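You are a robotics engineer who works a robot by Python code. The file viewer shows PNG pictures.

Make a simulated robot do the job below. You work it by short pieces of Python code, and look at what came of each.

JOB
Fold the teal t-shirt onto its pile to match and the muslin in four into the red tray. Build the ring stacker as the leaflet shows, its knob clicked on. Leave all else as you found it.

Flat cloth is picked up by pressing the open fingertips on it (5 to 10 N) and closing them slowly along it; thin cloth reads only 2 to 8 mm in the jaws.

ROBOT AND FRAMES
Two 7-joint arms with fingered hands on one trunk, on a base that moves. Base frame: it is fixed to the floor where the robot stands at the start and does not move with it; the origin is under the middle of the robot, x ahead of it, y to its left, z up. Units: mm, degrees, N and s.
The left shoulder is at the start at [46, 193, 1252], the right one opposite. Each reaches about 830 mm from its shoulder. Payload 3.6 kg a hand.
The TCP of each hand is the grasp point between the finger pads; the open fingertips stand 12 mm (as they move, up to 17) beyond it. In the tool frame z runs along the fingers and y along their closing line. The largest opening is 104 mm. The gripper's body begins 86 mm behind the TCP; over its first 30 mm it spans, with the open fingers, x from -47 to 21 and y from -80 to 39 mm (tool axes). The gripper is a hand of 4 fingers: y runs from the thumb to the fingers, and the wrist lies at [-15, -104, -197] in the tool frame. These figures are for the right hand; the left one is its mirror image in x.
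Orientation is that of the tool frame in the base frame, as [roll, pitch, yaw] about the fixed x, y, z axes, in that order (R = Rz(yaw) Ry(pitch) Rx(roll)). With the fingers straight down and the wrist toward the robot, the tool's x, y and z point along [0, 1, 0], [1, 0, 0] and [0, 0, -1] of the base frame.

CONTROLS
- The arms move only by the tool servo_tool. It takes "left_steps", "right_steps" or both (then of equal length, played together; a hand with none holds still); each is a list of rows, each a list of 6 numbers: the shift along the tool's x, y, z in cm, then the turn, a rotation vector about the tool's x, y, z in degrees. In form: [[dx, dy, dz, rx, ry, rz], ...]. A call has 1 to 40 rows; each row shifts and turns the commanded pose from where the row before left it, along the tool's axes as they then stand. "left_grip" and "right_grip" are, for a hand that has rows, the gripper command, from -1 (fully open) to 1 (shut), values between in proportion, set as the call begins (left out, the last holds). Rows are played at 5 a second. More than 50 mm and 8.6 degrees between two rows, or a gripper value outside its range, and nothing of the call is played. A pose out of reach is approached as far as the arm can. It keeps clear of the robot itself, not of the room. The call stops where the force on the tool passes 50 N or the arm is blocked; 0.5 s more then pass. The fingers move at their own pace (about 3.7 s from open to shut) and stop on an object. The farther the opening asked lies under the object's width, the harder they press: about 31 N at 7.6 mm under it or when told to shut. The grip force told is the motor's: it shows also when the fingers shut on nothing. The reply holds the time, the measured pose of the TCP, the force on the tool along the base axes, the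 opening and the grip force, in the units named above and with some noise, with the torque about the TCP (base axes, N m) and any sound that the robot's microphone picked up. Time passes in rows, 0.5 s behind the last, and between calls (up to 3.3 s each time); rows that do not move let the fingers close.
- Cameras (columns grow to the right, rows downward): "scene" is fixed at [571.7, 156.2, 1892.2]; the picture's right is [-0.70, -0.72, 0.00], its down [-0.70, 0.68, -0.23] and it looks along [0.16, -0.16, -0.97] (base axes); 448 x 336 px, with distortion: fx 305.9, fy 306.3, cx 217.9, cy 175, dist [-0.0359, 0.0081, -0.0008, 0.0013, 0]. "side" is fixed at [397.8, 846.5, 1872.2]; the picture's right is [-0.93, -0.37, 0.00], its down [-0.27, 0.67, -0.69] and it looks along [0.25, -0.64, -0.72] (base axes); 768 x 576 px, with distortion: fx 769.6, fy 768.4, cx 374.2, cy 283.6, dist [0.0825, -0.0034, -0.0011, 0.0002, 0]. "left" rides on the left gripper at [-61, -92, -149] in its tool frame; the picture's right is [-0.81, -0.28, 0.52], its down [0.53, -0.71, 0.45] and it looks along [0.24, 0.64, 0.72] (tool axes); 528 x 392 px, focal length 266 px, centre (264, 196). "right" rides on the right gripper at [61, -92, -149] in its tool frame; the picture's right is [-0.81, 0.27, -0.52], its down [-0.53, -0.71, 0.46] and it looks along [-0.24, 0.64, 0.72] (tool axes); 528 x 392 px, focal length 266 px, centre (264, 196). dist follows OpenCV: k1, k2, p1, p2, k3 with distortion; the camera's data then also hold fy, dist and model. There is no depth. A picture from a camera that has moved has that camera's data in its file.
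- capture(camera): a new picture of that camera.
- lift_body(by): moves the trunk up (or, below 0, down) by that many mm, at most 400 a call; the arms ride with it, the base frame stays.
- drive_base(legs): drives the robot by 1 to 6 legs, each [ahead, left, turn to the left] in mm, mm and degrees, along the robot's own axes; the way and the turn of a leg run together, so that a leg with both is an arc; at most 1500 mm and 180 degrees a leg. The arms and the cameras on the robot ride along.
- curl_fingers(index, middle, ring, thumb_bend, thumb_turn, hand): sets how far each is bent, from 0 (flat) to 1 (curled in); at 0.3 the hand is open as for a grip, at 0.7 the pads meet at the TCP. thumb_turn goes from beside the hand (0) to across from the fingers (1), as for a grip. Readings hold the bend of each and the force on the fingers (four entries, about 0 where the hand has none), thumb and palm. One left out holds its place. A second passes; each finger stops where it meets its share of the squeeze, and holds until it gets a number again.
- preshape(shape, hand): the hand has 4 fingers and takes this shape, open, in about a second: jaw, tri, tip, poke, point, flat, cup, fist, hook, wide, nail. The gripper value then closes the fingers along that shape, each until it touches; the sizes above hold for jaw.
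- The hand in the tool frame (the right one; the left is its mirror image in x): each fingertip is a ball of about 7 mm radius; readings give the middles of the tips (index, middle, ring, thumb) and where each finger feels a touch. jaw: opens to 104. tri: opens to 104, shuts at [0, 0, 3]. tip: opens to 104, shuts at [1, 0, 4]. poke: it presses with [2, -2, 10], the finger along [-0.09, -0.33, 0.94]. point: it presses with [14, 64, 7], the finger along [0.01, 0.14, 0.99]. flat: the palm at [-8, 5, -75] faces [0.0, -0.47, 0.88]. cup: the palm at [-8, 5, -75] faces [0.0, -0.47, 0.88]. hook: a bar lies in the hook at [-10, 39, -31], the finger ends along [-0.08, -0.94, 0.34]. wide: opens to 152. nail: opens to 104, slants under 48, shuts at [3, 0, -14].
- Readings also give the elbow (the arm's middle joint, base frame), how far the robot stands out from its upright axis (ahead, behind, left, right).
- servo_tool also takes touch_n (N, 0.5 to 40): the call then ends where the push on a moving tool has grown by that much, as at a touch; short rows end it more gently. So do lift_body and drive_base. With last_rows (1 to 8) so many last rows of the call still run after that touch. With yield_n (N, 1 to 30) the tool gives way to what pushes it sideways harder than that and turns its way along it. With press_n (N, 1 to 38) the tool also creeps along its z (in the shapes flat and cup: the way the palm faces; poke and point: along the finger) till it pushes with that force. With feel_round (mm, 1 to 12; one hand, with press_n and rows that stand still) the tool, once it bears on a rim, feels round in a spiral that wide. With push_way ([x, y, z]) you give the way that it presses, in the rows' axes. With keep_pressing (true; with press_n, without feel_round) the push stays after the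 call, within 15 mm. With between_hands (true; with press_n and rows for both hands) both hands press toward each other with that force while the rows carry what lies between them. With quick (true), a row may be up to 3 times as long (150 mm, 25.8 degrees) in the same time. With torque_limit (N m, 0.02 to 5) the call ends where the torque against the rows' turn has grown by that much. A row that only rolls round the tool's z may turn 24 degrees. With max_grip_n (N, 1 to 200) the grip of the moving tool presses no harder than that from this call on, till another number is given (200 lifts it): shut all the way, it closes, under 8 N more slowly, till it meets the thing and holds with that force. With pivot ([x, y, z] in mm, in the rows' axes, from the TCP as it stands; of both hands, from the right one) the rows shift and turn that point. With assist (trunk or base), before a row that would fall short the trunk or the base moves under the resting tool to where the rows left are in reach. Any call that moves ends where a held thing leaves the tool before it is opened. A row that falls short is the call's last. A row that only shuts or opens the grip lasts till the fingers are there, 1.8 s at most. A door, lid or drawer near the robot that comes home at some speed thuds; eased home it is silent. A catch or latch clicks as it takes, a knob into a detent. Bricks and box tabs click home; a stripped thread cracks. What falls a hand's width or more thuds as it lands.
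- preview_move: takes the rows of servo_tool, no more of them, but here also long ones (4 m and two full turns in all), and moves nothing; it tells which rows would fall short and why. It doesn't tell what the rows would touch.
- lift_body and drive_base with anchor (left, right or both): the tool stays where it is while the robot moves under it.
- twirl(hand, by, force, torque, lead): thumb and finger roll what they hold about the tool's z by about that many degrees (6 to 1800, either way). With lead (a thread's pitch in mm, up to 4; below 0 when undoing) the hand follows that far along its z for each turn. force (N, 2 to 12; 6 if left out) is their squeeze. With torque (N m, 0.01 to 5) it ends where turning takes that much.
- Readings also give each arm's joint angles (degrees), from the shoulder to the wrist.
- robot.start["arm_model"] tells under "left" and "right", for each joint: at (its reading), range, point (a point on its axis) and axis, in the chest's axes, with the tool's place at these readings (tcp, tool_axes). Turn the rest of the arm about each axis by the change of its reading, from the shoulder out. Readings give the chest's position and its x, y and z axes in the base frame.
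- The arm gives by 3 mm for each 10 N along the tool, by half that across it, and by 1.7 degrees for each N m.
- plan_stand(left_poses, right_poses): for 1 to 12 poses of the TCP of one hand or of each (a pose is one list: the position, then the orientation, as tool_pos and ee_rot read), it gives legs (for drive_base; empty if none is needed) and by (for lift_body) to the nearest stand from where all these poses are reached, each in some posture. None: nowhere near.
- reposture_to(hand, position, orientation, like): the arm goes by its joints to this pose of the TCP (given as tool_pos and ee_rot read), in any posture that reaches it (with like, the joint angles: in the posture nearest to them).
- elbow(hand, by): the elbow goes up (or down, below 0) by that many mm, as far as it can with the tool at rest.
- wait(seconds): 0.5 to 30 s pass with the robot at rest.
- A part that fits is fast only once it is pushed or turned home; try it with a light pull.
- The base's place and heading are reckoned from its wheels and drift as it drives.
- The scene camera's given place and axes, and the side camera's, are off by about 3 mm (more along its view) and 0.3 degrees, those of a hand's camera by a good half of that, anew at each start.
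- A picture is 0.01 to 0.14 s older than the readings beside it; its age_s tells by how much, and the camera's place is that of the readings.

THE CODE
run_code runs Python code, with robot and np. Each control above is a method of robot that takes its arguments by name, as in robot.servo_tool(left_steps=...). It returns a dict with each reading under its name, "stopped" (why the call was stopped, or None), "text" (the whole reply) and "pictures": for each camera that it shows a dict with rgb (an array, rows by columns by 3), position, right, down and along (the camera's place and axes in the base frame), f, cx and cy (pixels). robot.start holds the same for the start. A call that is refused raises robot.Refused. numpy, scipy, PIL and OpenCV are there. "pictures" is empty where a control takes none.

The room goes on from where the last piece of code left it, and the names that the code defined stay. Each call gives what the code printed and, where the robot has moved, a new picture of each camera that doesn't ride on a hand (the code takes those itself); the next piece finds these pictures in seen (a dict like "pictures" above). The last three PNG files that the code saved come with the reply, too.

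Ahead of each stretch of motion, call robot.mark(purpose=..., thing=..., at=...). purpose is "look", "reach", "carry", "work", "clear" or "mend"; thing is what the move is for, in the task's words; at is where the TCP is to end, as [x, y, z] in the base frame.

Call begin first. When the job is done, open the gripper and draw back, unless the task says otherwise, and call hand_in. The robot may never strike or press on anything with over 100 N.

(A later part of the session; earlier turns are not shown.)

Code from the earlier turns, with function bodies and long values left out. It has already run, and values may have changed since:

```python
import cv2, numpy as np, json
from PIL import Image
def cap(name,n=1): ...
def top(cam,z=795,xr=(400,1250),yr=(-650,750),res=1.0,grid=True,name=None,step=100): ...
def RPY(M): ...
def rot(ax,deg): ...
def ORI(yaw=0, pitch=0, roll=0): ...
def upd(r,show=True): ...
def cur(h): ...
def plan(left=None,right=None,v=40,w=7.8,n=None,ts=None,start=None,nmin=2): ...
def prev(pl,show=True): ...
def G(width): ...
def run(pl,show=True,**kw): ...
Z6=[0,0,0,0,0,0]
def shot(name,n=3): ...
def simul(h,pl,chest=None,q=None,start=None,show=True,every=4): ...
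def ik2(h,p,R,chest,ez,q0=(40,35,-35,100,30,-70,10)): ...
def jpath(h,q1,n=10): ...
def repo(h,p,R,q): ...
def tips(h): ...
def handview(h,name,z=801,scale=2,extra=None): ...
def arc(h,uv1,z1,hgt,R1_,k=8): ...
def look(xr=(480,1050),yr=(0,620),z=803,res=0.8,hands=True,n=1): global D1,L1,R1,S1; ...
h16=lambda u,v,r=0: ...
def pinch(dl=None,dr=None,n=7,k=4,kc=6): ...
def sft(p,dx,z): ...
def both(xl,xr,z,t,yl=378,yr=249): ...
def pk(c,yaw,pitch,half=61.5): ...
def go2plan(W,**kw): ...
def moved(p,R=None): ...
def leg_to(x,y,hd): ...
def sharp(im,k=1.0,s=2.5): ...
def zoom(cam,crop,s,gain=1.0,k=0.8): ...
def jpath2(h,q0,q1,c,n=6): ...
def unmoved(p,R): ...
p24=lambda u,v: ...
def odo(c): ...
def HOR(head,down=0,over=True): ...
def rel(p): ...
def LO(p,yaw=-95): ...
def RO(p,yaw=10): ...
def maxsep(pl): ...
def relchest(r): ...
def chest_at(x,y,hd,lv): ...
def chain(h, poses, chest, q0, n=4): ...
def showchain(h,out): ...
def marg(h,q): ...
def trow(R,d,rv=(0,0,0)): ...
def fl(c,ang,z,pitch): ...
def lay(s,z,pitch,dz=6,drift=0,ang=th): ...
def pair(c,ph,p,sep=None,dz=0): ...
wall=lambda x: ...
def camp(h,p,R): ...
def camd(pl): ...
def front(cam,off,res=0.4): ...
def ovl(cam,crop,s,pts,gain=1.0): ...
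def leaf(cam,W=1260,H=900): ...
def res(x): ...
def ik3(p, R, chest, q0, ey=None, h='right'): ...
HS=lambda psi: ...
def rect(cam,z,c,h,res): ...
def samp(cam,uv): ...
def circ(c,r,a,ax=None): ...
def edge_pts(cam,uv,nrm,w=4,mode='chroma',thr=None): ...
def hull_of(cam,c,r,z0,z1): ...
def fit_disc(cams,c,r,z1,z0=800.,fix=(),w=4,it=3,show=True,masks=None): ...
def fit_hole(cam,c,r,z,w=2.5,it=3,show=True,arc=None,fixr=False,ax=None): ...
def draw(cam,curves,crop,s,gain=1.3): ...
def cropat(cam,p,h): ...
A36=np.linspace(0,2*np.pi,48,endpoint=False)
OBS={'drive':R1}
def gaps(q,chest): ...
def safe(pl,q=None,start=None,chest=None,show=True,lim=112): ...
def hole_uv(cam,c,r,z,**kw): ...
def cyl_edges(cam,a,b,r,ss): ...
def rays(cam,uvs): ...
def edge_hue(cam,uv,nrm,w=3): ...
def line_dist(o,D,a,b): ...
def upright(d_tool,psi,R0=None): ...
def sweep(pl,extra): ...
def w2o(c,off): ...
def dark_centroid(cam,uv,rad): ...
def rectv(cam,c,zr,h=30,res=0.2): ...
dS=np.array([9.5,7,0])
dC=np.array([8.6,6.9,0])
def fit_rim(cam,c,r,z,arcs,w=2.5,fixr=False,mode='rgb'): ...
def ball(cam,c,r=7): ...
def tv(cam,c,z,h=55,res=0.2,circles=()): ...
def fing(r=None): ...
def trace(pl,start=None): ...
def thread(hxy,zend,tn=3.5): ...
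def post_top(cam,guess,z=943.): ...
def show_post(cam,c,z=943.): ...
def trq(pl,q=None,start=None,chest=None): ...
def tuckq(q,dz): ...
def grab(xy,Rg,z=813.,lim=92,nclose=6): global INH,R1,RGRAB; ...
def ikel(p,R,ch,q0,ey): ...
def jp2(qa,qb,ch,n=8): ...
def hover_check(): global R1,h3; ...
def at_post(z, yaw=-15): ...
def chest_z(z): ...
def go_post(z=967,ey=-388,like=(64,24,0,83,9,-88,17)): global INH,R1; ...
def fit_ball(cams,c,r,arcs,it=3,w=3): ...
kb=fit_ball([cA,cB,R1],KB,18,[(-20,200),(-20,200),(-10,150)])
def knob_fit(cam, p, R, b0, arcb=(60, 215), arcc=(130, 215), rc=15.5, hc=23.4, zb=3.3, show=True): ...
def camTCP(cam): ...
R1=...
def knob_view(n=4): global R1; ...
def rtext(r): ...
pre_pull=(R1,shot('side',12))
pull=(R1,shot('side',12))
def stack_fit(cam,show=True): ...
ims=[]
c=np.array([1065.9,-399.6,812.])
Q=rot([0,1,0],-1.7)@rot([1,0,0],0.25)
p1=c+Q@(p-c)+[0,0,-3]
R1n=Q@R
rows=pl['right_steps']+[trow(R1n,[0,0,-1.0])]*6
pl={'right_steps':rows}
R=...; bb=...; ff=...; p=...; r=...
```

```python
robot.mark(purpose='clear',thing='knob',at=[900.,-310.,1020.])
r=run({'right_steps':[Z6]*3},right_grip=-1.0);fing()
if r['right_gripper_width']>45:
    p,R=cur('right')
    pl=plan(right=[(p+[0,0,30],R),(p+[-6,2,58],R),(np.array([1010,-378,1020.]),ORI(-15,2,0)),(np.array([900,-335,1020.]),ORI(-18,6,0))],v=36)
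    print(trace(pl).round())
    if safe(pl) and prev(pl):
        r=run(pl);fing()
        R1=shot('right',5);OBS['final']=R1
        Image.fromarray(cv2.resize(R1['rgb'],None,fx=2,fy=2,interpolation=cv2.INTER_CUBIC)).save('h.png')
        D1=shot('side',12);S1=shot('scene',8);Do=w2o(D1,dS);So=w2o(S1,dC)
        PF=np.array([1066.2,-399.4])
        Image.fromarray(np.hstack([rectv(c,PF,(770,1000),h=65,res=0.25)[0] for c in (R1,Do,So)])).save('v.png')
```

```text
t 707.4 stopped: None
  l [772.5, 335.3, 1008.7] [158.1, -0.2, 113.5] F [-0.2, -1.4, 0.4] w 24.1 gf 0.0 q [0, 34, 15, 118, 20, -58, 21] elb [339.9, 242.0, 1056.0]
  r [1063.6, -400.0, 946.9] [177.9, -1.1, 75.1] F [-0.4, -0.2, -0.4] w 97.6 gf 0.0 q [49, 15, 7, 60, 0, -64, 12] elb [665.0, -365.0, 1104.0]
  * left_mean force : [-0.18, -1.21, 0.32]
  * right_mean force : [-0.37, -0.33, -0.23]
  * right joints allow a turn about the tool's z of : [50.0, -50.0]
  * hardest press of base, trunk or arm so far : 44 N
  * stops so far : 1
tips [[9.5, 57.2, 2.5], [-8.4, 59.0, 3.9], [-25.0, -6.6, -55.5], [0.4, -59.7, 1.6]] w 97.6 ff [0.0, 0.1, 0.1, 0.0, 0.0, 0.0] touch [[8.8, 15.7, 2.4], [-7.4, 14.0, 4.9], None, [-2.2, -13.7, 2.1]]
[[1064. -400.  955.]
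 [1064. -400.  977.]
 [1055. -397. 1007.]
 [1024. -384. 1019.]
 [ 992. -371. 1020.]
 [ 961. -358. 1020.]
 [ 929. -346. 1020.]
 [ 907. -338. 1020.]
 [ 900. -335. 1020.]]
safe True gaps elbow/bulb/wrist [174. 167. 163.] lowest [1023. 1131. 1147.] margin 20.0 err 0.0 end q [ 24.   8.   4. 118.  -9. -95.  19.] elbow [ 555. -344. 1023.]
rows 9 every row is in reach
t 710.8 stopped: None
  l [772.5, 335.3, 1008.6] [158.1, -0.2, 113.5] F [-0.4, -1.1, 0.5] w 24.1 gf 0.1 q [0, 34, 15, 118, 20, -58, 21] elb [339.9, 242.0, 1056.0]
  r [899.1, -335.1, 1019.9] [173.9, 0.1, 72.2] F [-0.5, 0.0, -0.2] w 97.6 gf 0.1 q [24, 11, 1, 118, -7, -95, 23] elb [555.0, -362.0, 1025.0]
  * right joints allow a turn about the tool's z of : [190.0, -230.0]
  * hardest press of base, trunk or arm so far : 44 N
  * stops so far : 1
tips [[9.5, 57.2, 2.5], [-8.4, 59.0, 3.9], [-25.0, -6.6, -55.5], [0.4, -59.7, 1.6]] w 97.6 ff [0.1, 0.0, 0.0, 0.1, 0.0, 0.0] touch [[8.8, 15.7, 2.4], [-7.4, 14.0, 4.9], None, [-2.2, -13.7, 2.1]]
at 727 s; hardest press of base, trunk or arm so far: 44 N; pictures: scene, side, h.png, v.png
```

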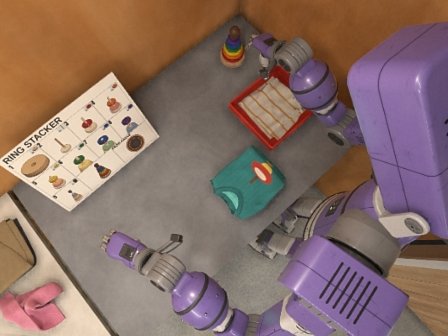

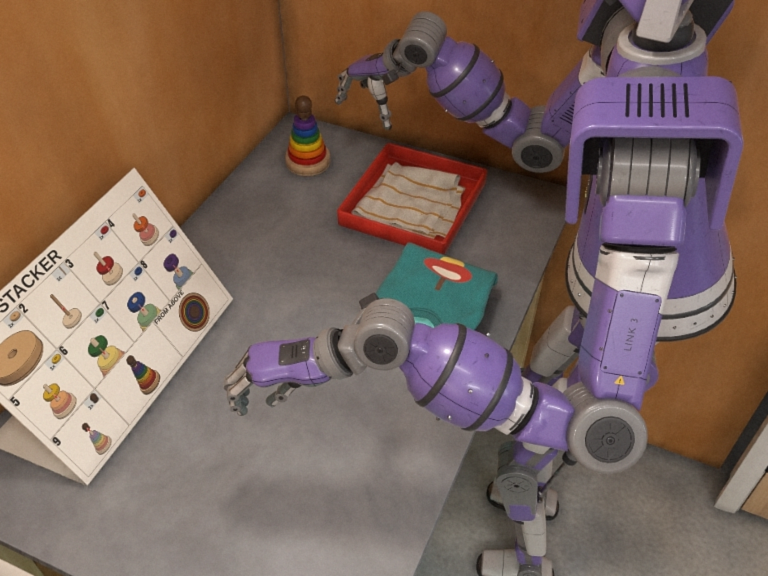

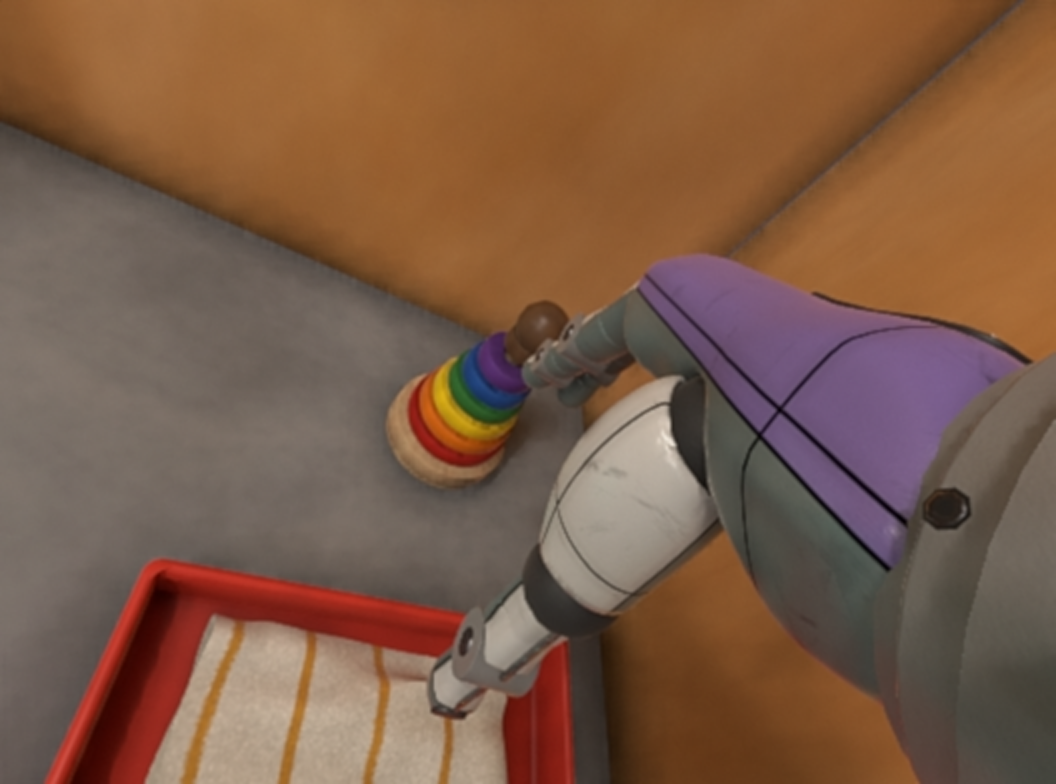

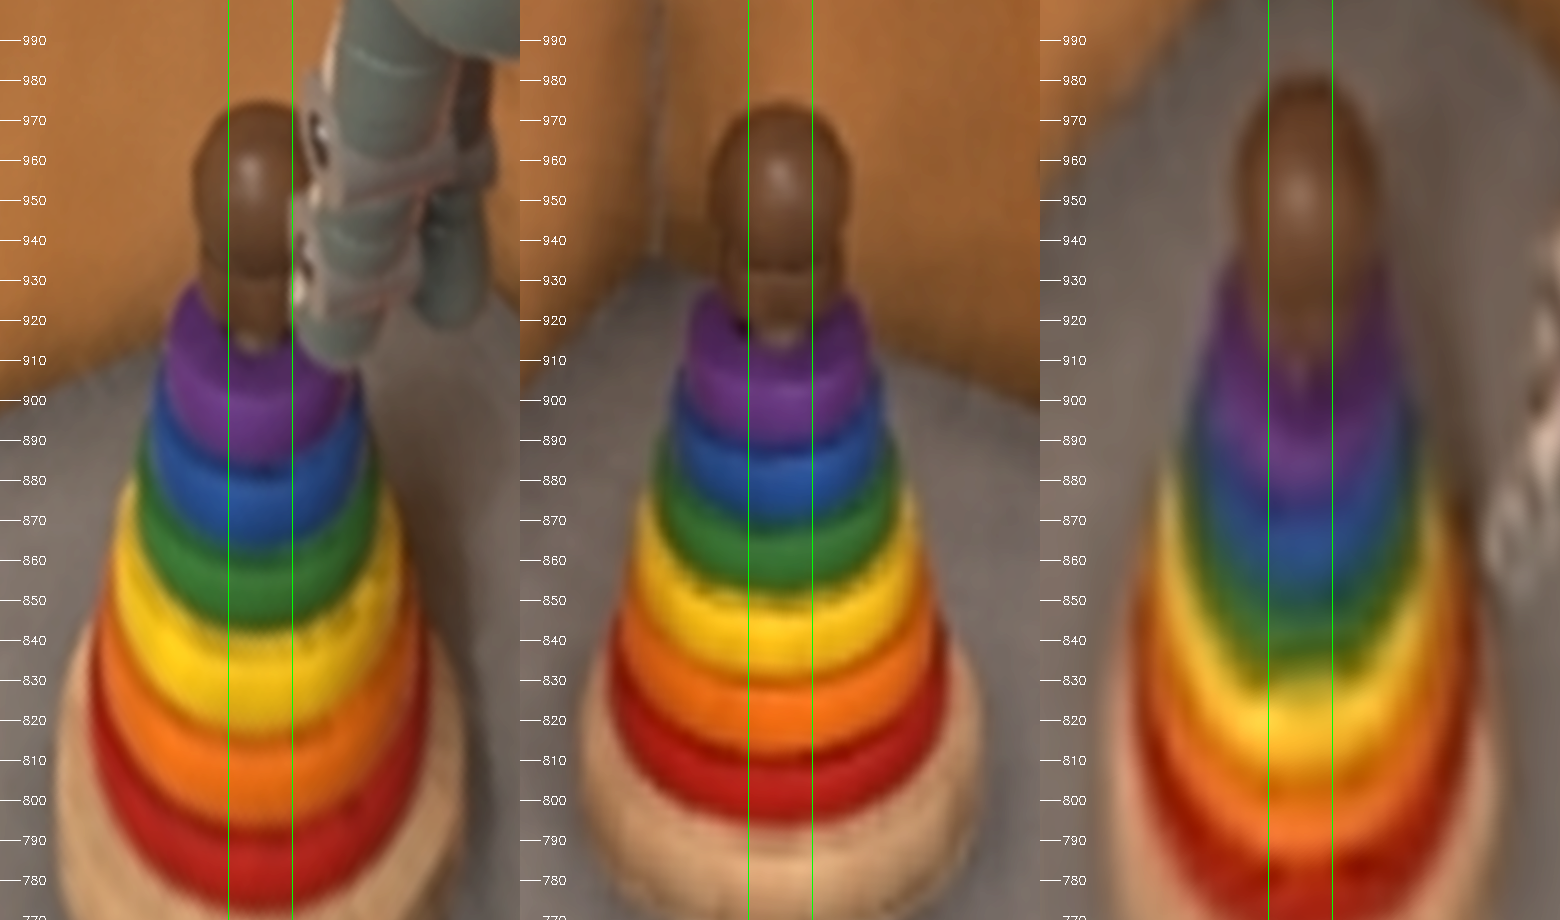

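```python
robot.mark(purpose='clear',thing='left hand, job done',at=[772.5,335.3,1008.6])
r=robot.servo_tool(left_steps=[Z6]*2,left_grip=-1.0);upd(r)
D1=shot('side',8);S1=shot('scene',8)
s0=robot.start['pictures']
up=lambda im,s:cv2.resize(im,None,fx=s,fy=s,interpolation=cv2.INTER_CUBIC)
Image.fromarray(np.hstack([up(s0['scene']['rgb'],2.2),up(S1['rgb'],2.2)])).save('t1.png')
Image.fromarray(np.hstack([up(s0['side']['rgb'],1.28),up(D1['rgb'],1.28)])).save('z.png')
Image.fromarray(np.hstack([top(S1,z=865,xr=(520,780),yr=(-200,80),res=0.4,step=50),top(S1,z=812,xr=(660,920),yr=(-510,-210),res=0.4,step=50)])).save('v.png')
```

```text
t 730.2 stopped: None
  l [772.5, 335.3, 1008.7] [158.1, -0.2, 113.5] F [-0.2, -1.0, 0.3] w 97.0 gf 0.2 q [0, 34, 15, 118, 20, -58, 21] elb [339.9, 242.0, 1056.0]
  r [899.2, -335.4, 1019.6] [174.0, 0.2, 72.2] F [-0.4, 0.1, -0.3] w 97.6 gf 0.0 q [24, 12, 1, 118, -7, -95, 23] elb [555.0, -363.0, 1026.0]
  * left_mean force : [-0.23, -1.07, 0.39]
  * right_mean force : [-0.3, 0.03, -0.22]
  * left joints allow a turn about the tool's z of : [220.0, -240.0]
  * hardest press of base, trunk or arm so far : 44 N
  * stops so far : 1
at 741 s; hardest press of base, trunk or arm so far: 44 N; pictures: scene, side, t1.png, z.png, v.png
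```

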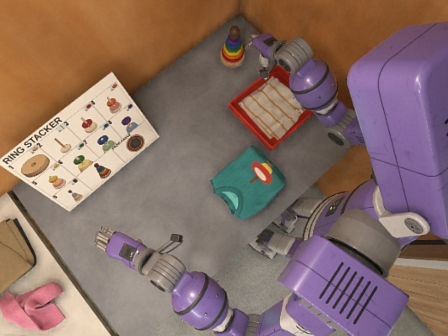

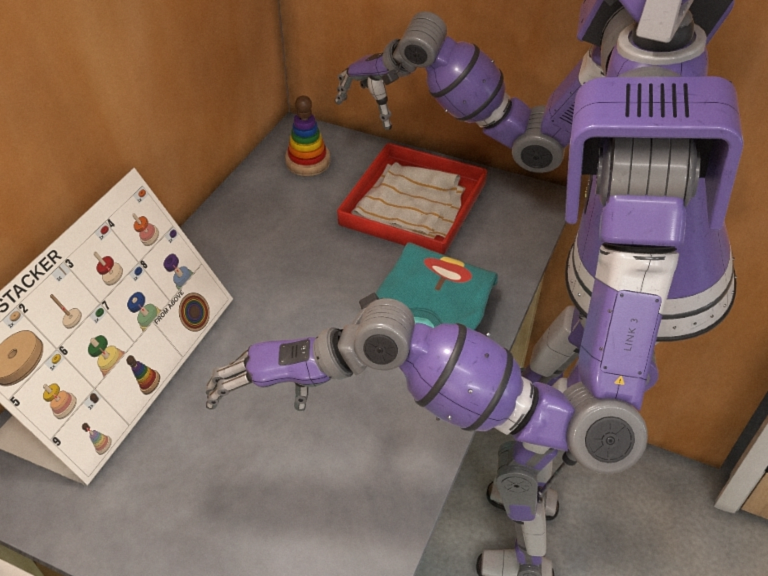

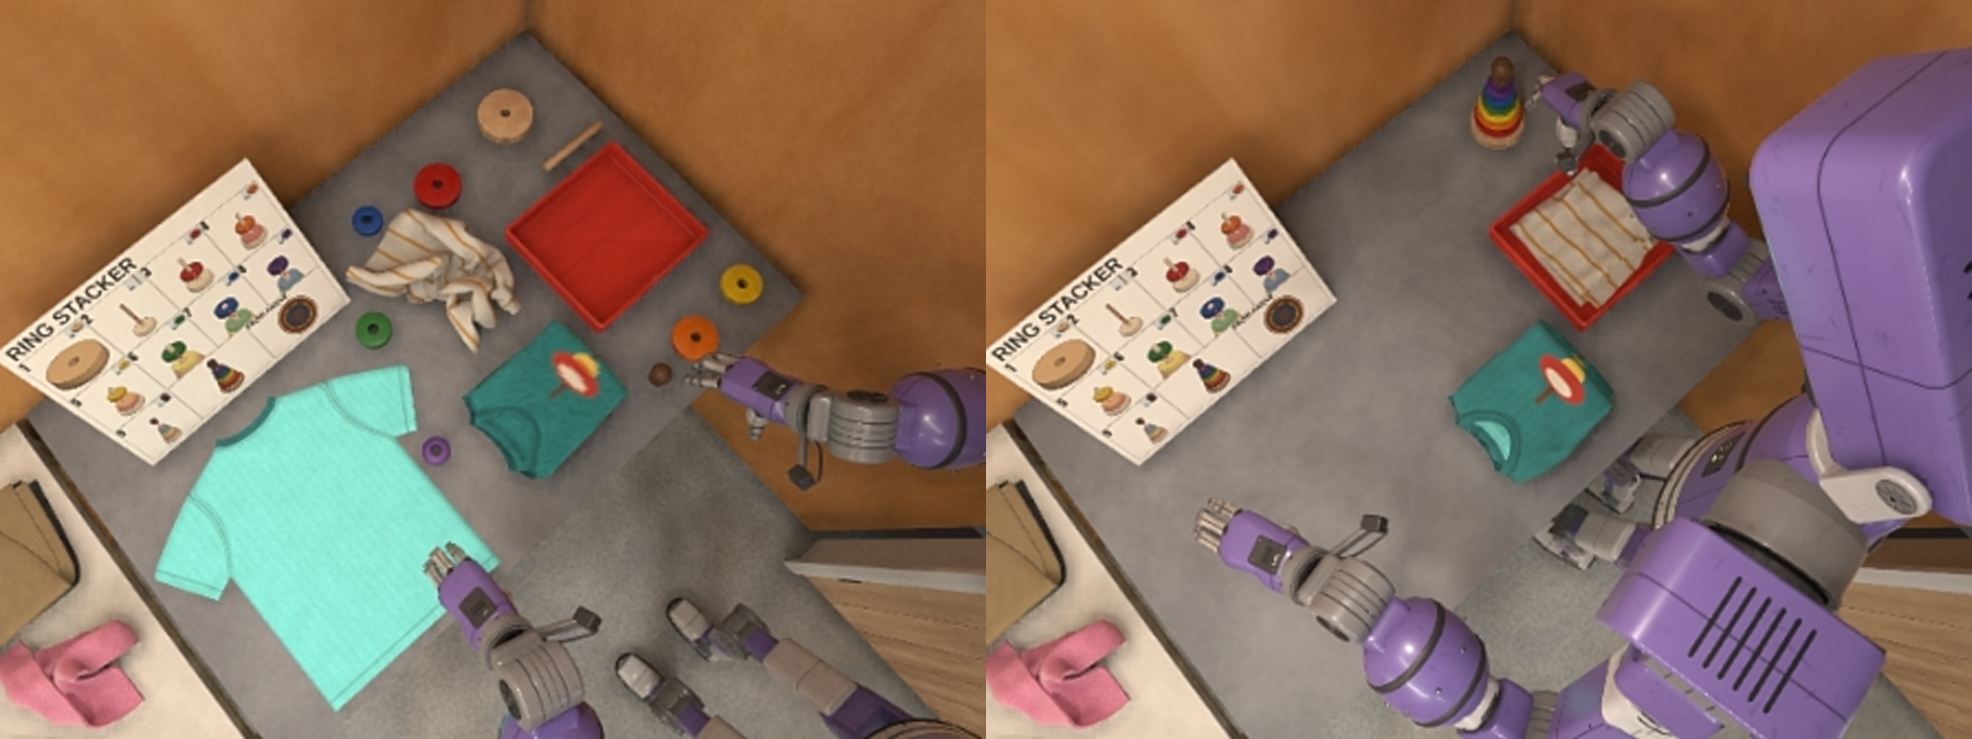

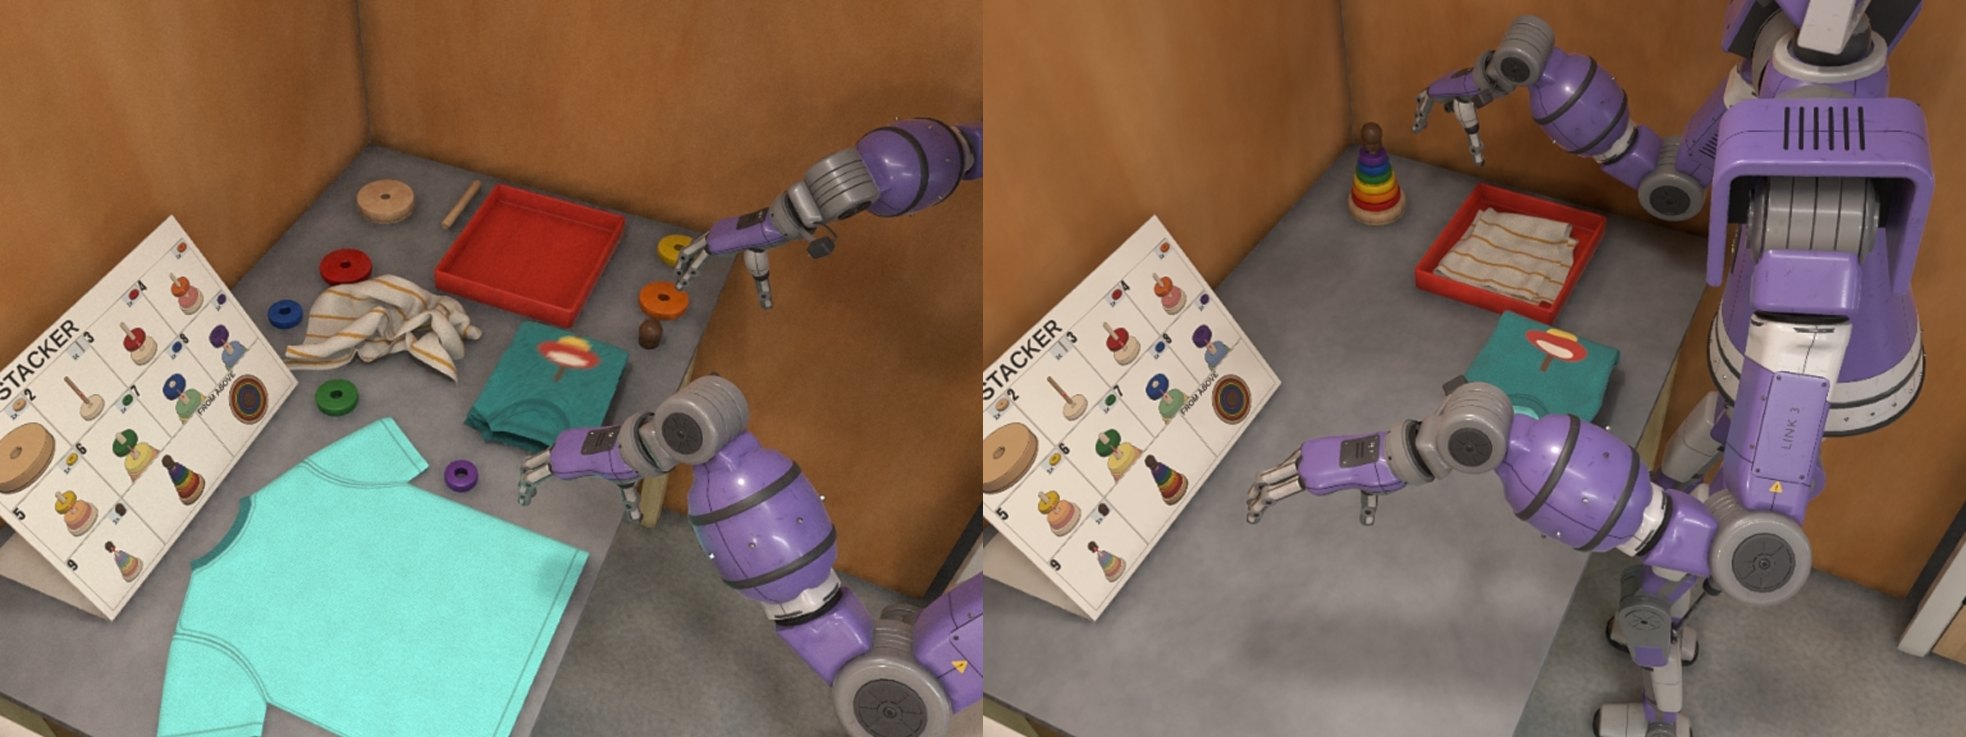

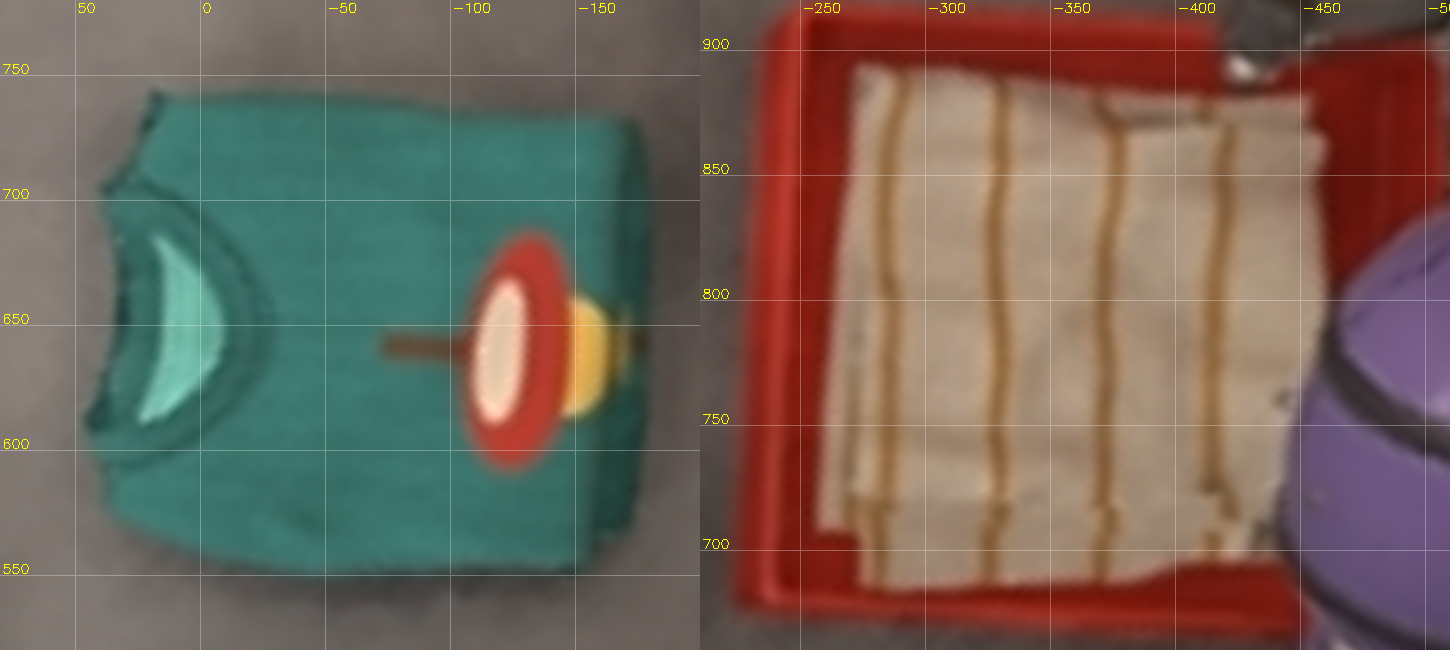

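```python
fr=[]
for i in range(5):
    r=robot.wait(seconds=0.7);fr.append((r['time'],cap('right',3),cap('side',3)))
print([f[0] for f in fr])
def shift(a,b,box):
    x0,y0,x1,y1=box;A=a[y0:y1,x0:x1].astype(np.float32).mean(-1);B=b[y0:y1,x0:x1].astype(np.float32).mean(-1)
    W=np.eye(2,3,dtype=np.float32);cv2.findTransformECC(A,B,W,cv2.MOTION_TRANSLATION,(3,100,1e-5),None,1);return W[:,2].round(2)
for t,c,d in fr:
    print(t,'knob',shift(OBS['final']['rgb'],c['rgb'],(248,146,278,168)),'rings',shift(OBS['final']['rgb'],c['rgb'],(215,175,255,215)),'base',shift(OBS['final']['rgb'],c['rgb'],(188,205,240,250)),'side knob',shift(fr[0][2]['rgb'],d['rgb'],(290,90,318,120)))
df=np.abs(fr[0][2]['rgb'].astype(float)-fr[-1][2]['rgb'].astype(float)).mean(-1)
Image.fromarray(np.clip(cv2.GaussianBlur(df,(0,0),1)*15,0,255).astype(np.uint8)).save('t1.png')
```

```text
[743.8, 748.8, 753.8, 758.9, 764.0]
743.8 knob [0.03 0.  ] rings [-0.01 -0.01] base [0.01 0.  ] side knob [ 0. -0.]
748.8 knob [0.01 0.01] rings [-0.02 -0.02] base [0.02 0.01] side knob [-0.02  0.04]
753.8 knob [0.03 0.01] rings [0.01 0.02] base [-0.    0.01] side knob [-0.02 -0.  ]
758.9 knob [ 0.03 -0.01] rings [-0.02  0.01] base [0.02 0.01] side knob [-0.02  0.01]
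764.0 knob [0.   0.02] rings [0.01 0.02] base [0.01 0.02] side knob [-0.02  0.02]
at 768 s; hardest press of base, trunk or arm so far: 44 N; pictures: scene, side, t1.png
```

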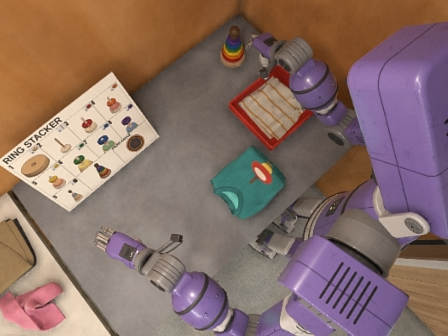

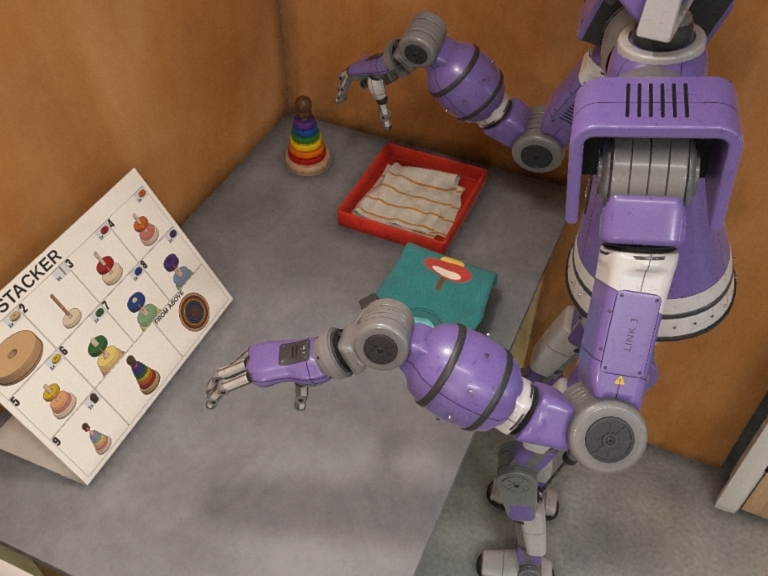

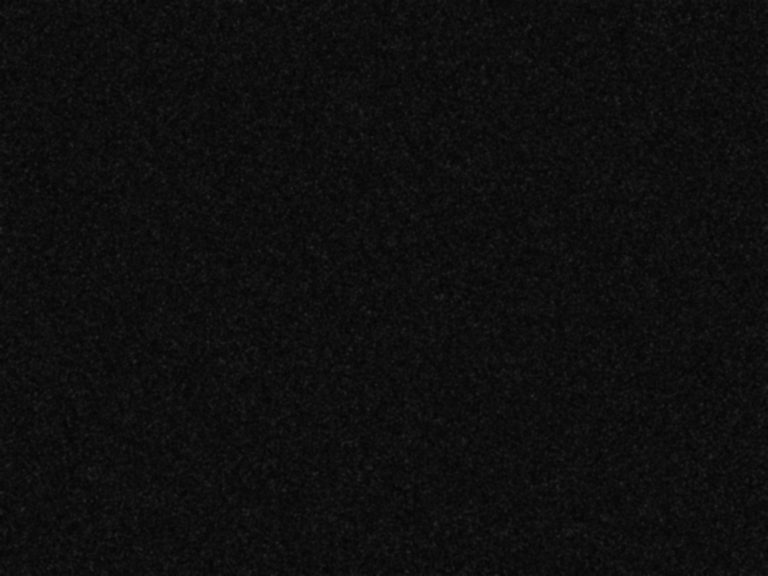

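Request:
hand_in()

```text
Handed in.
```

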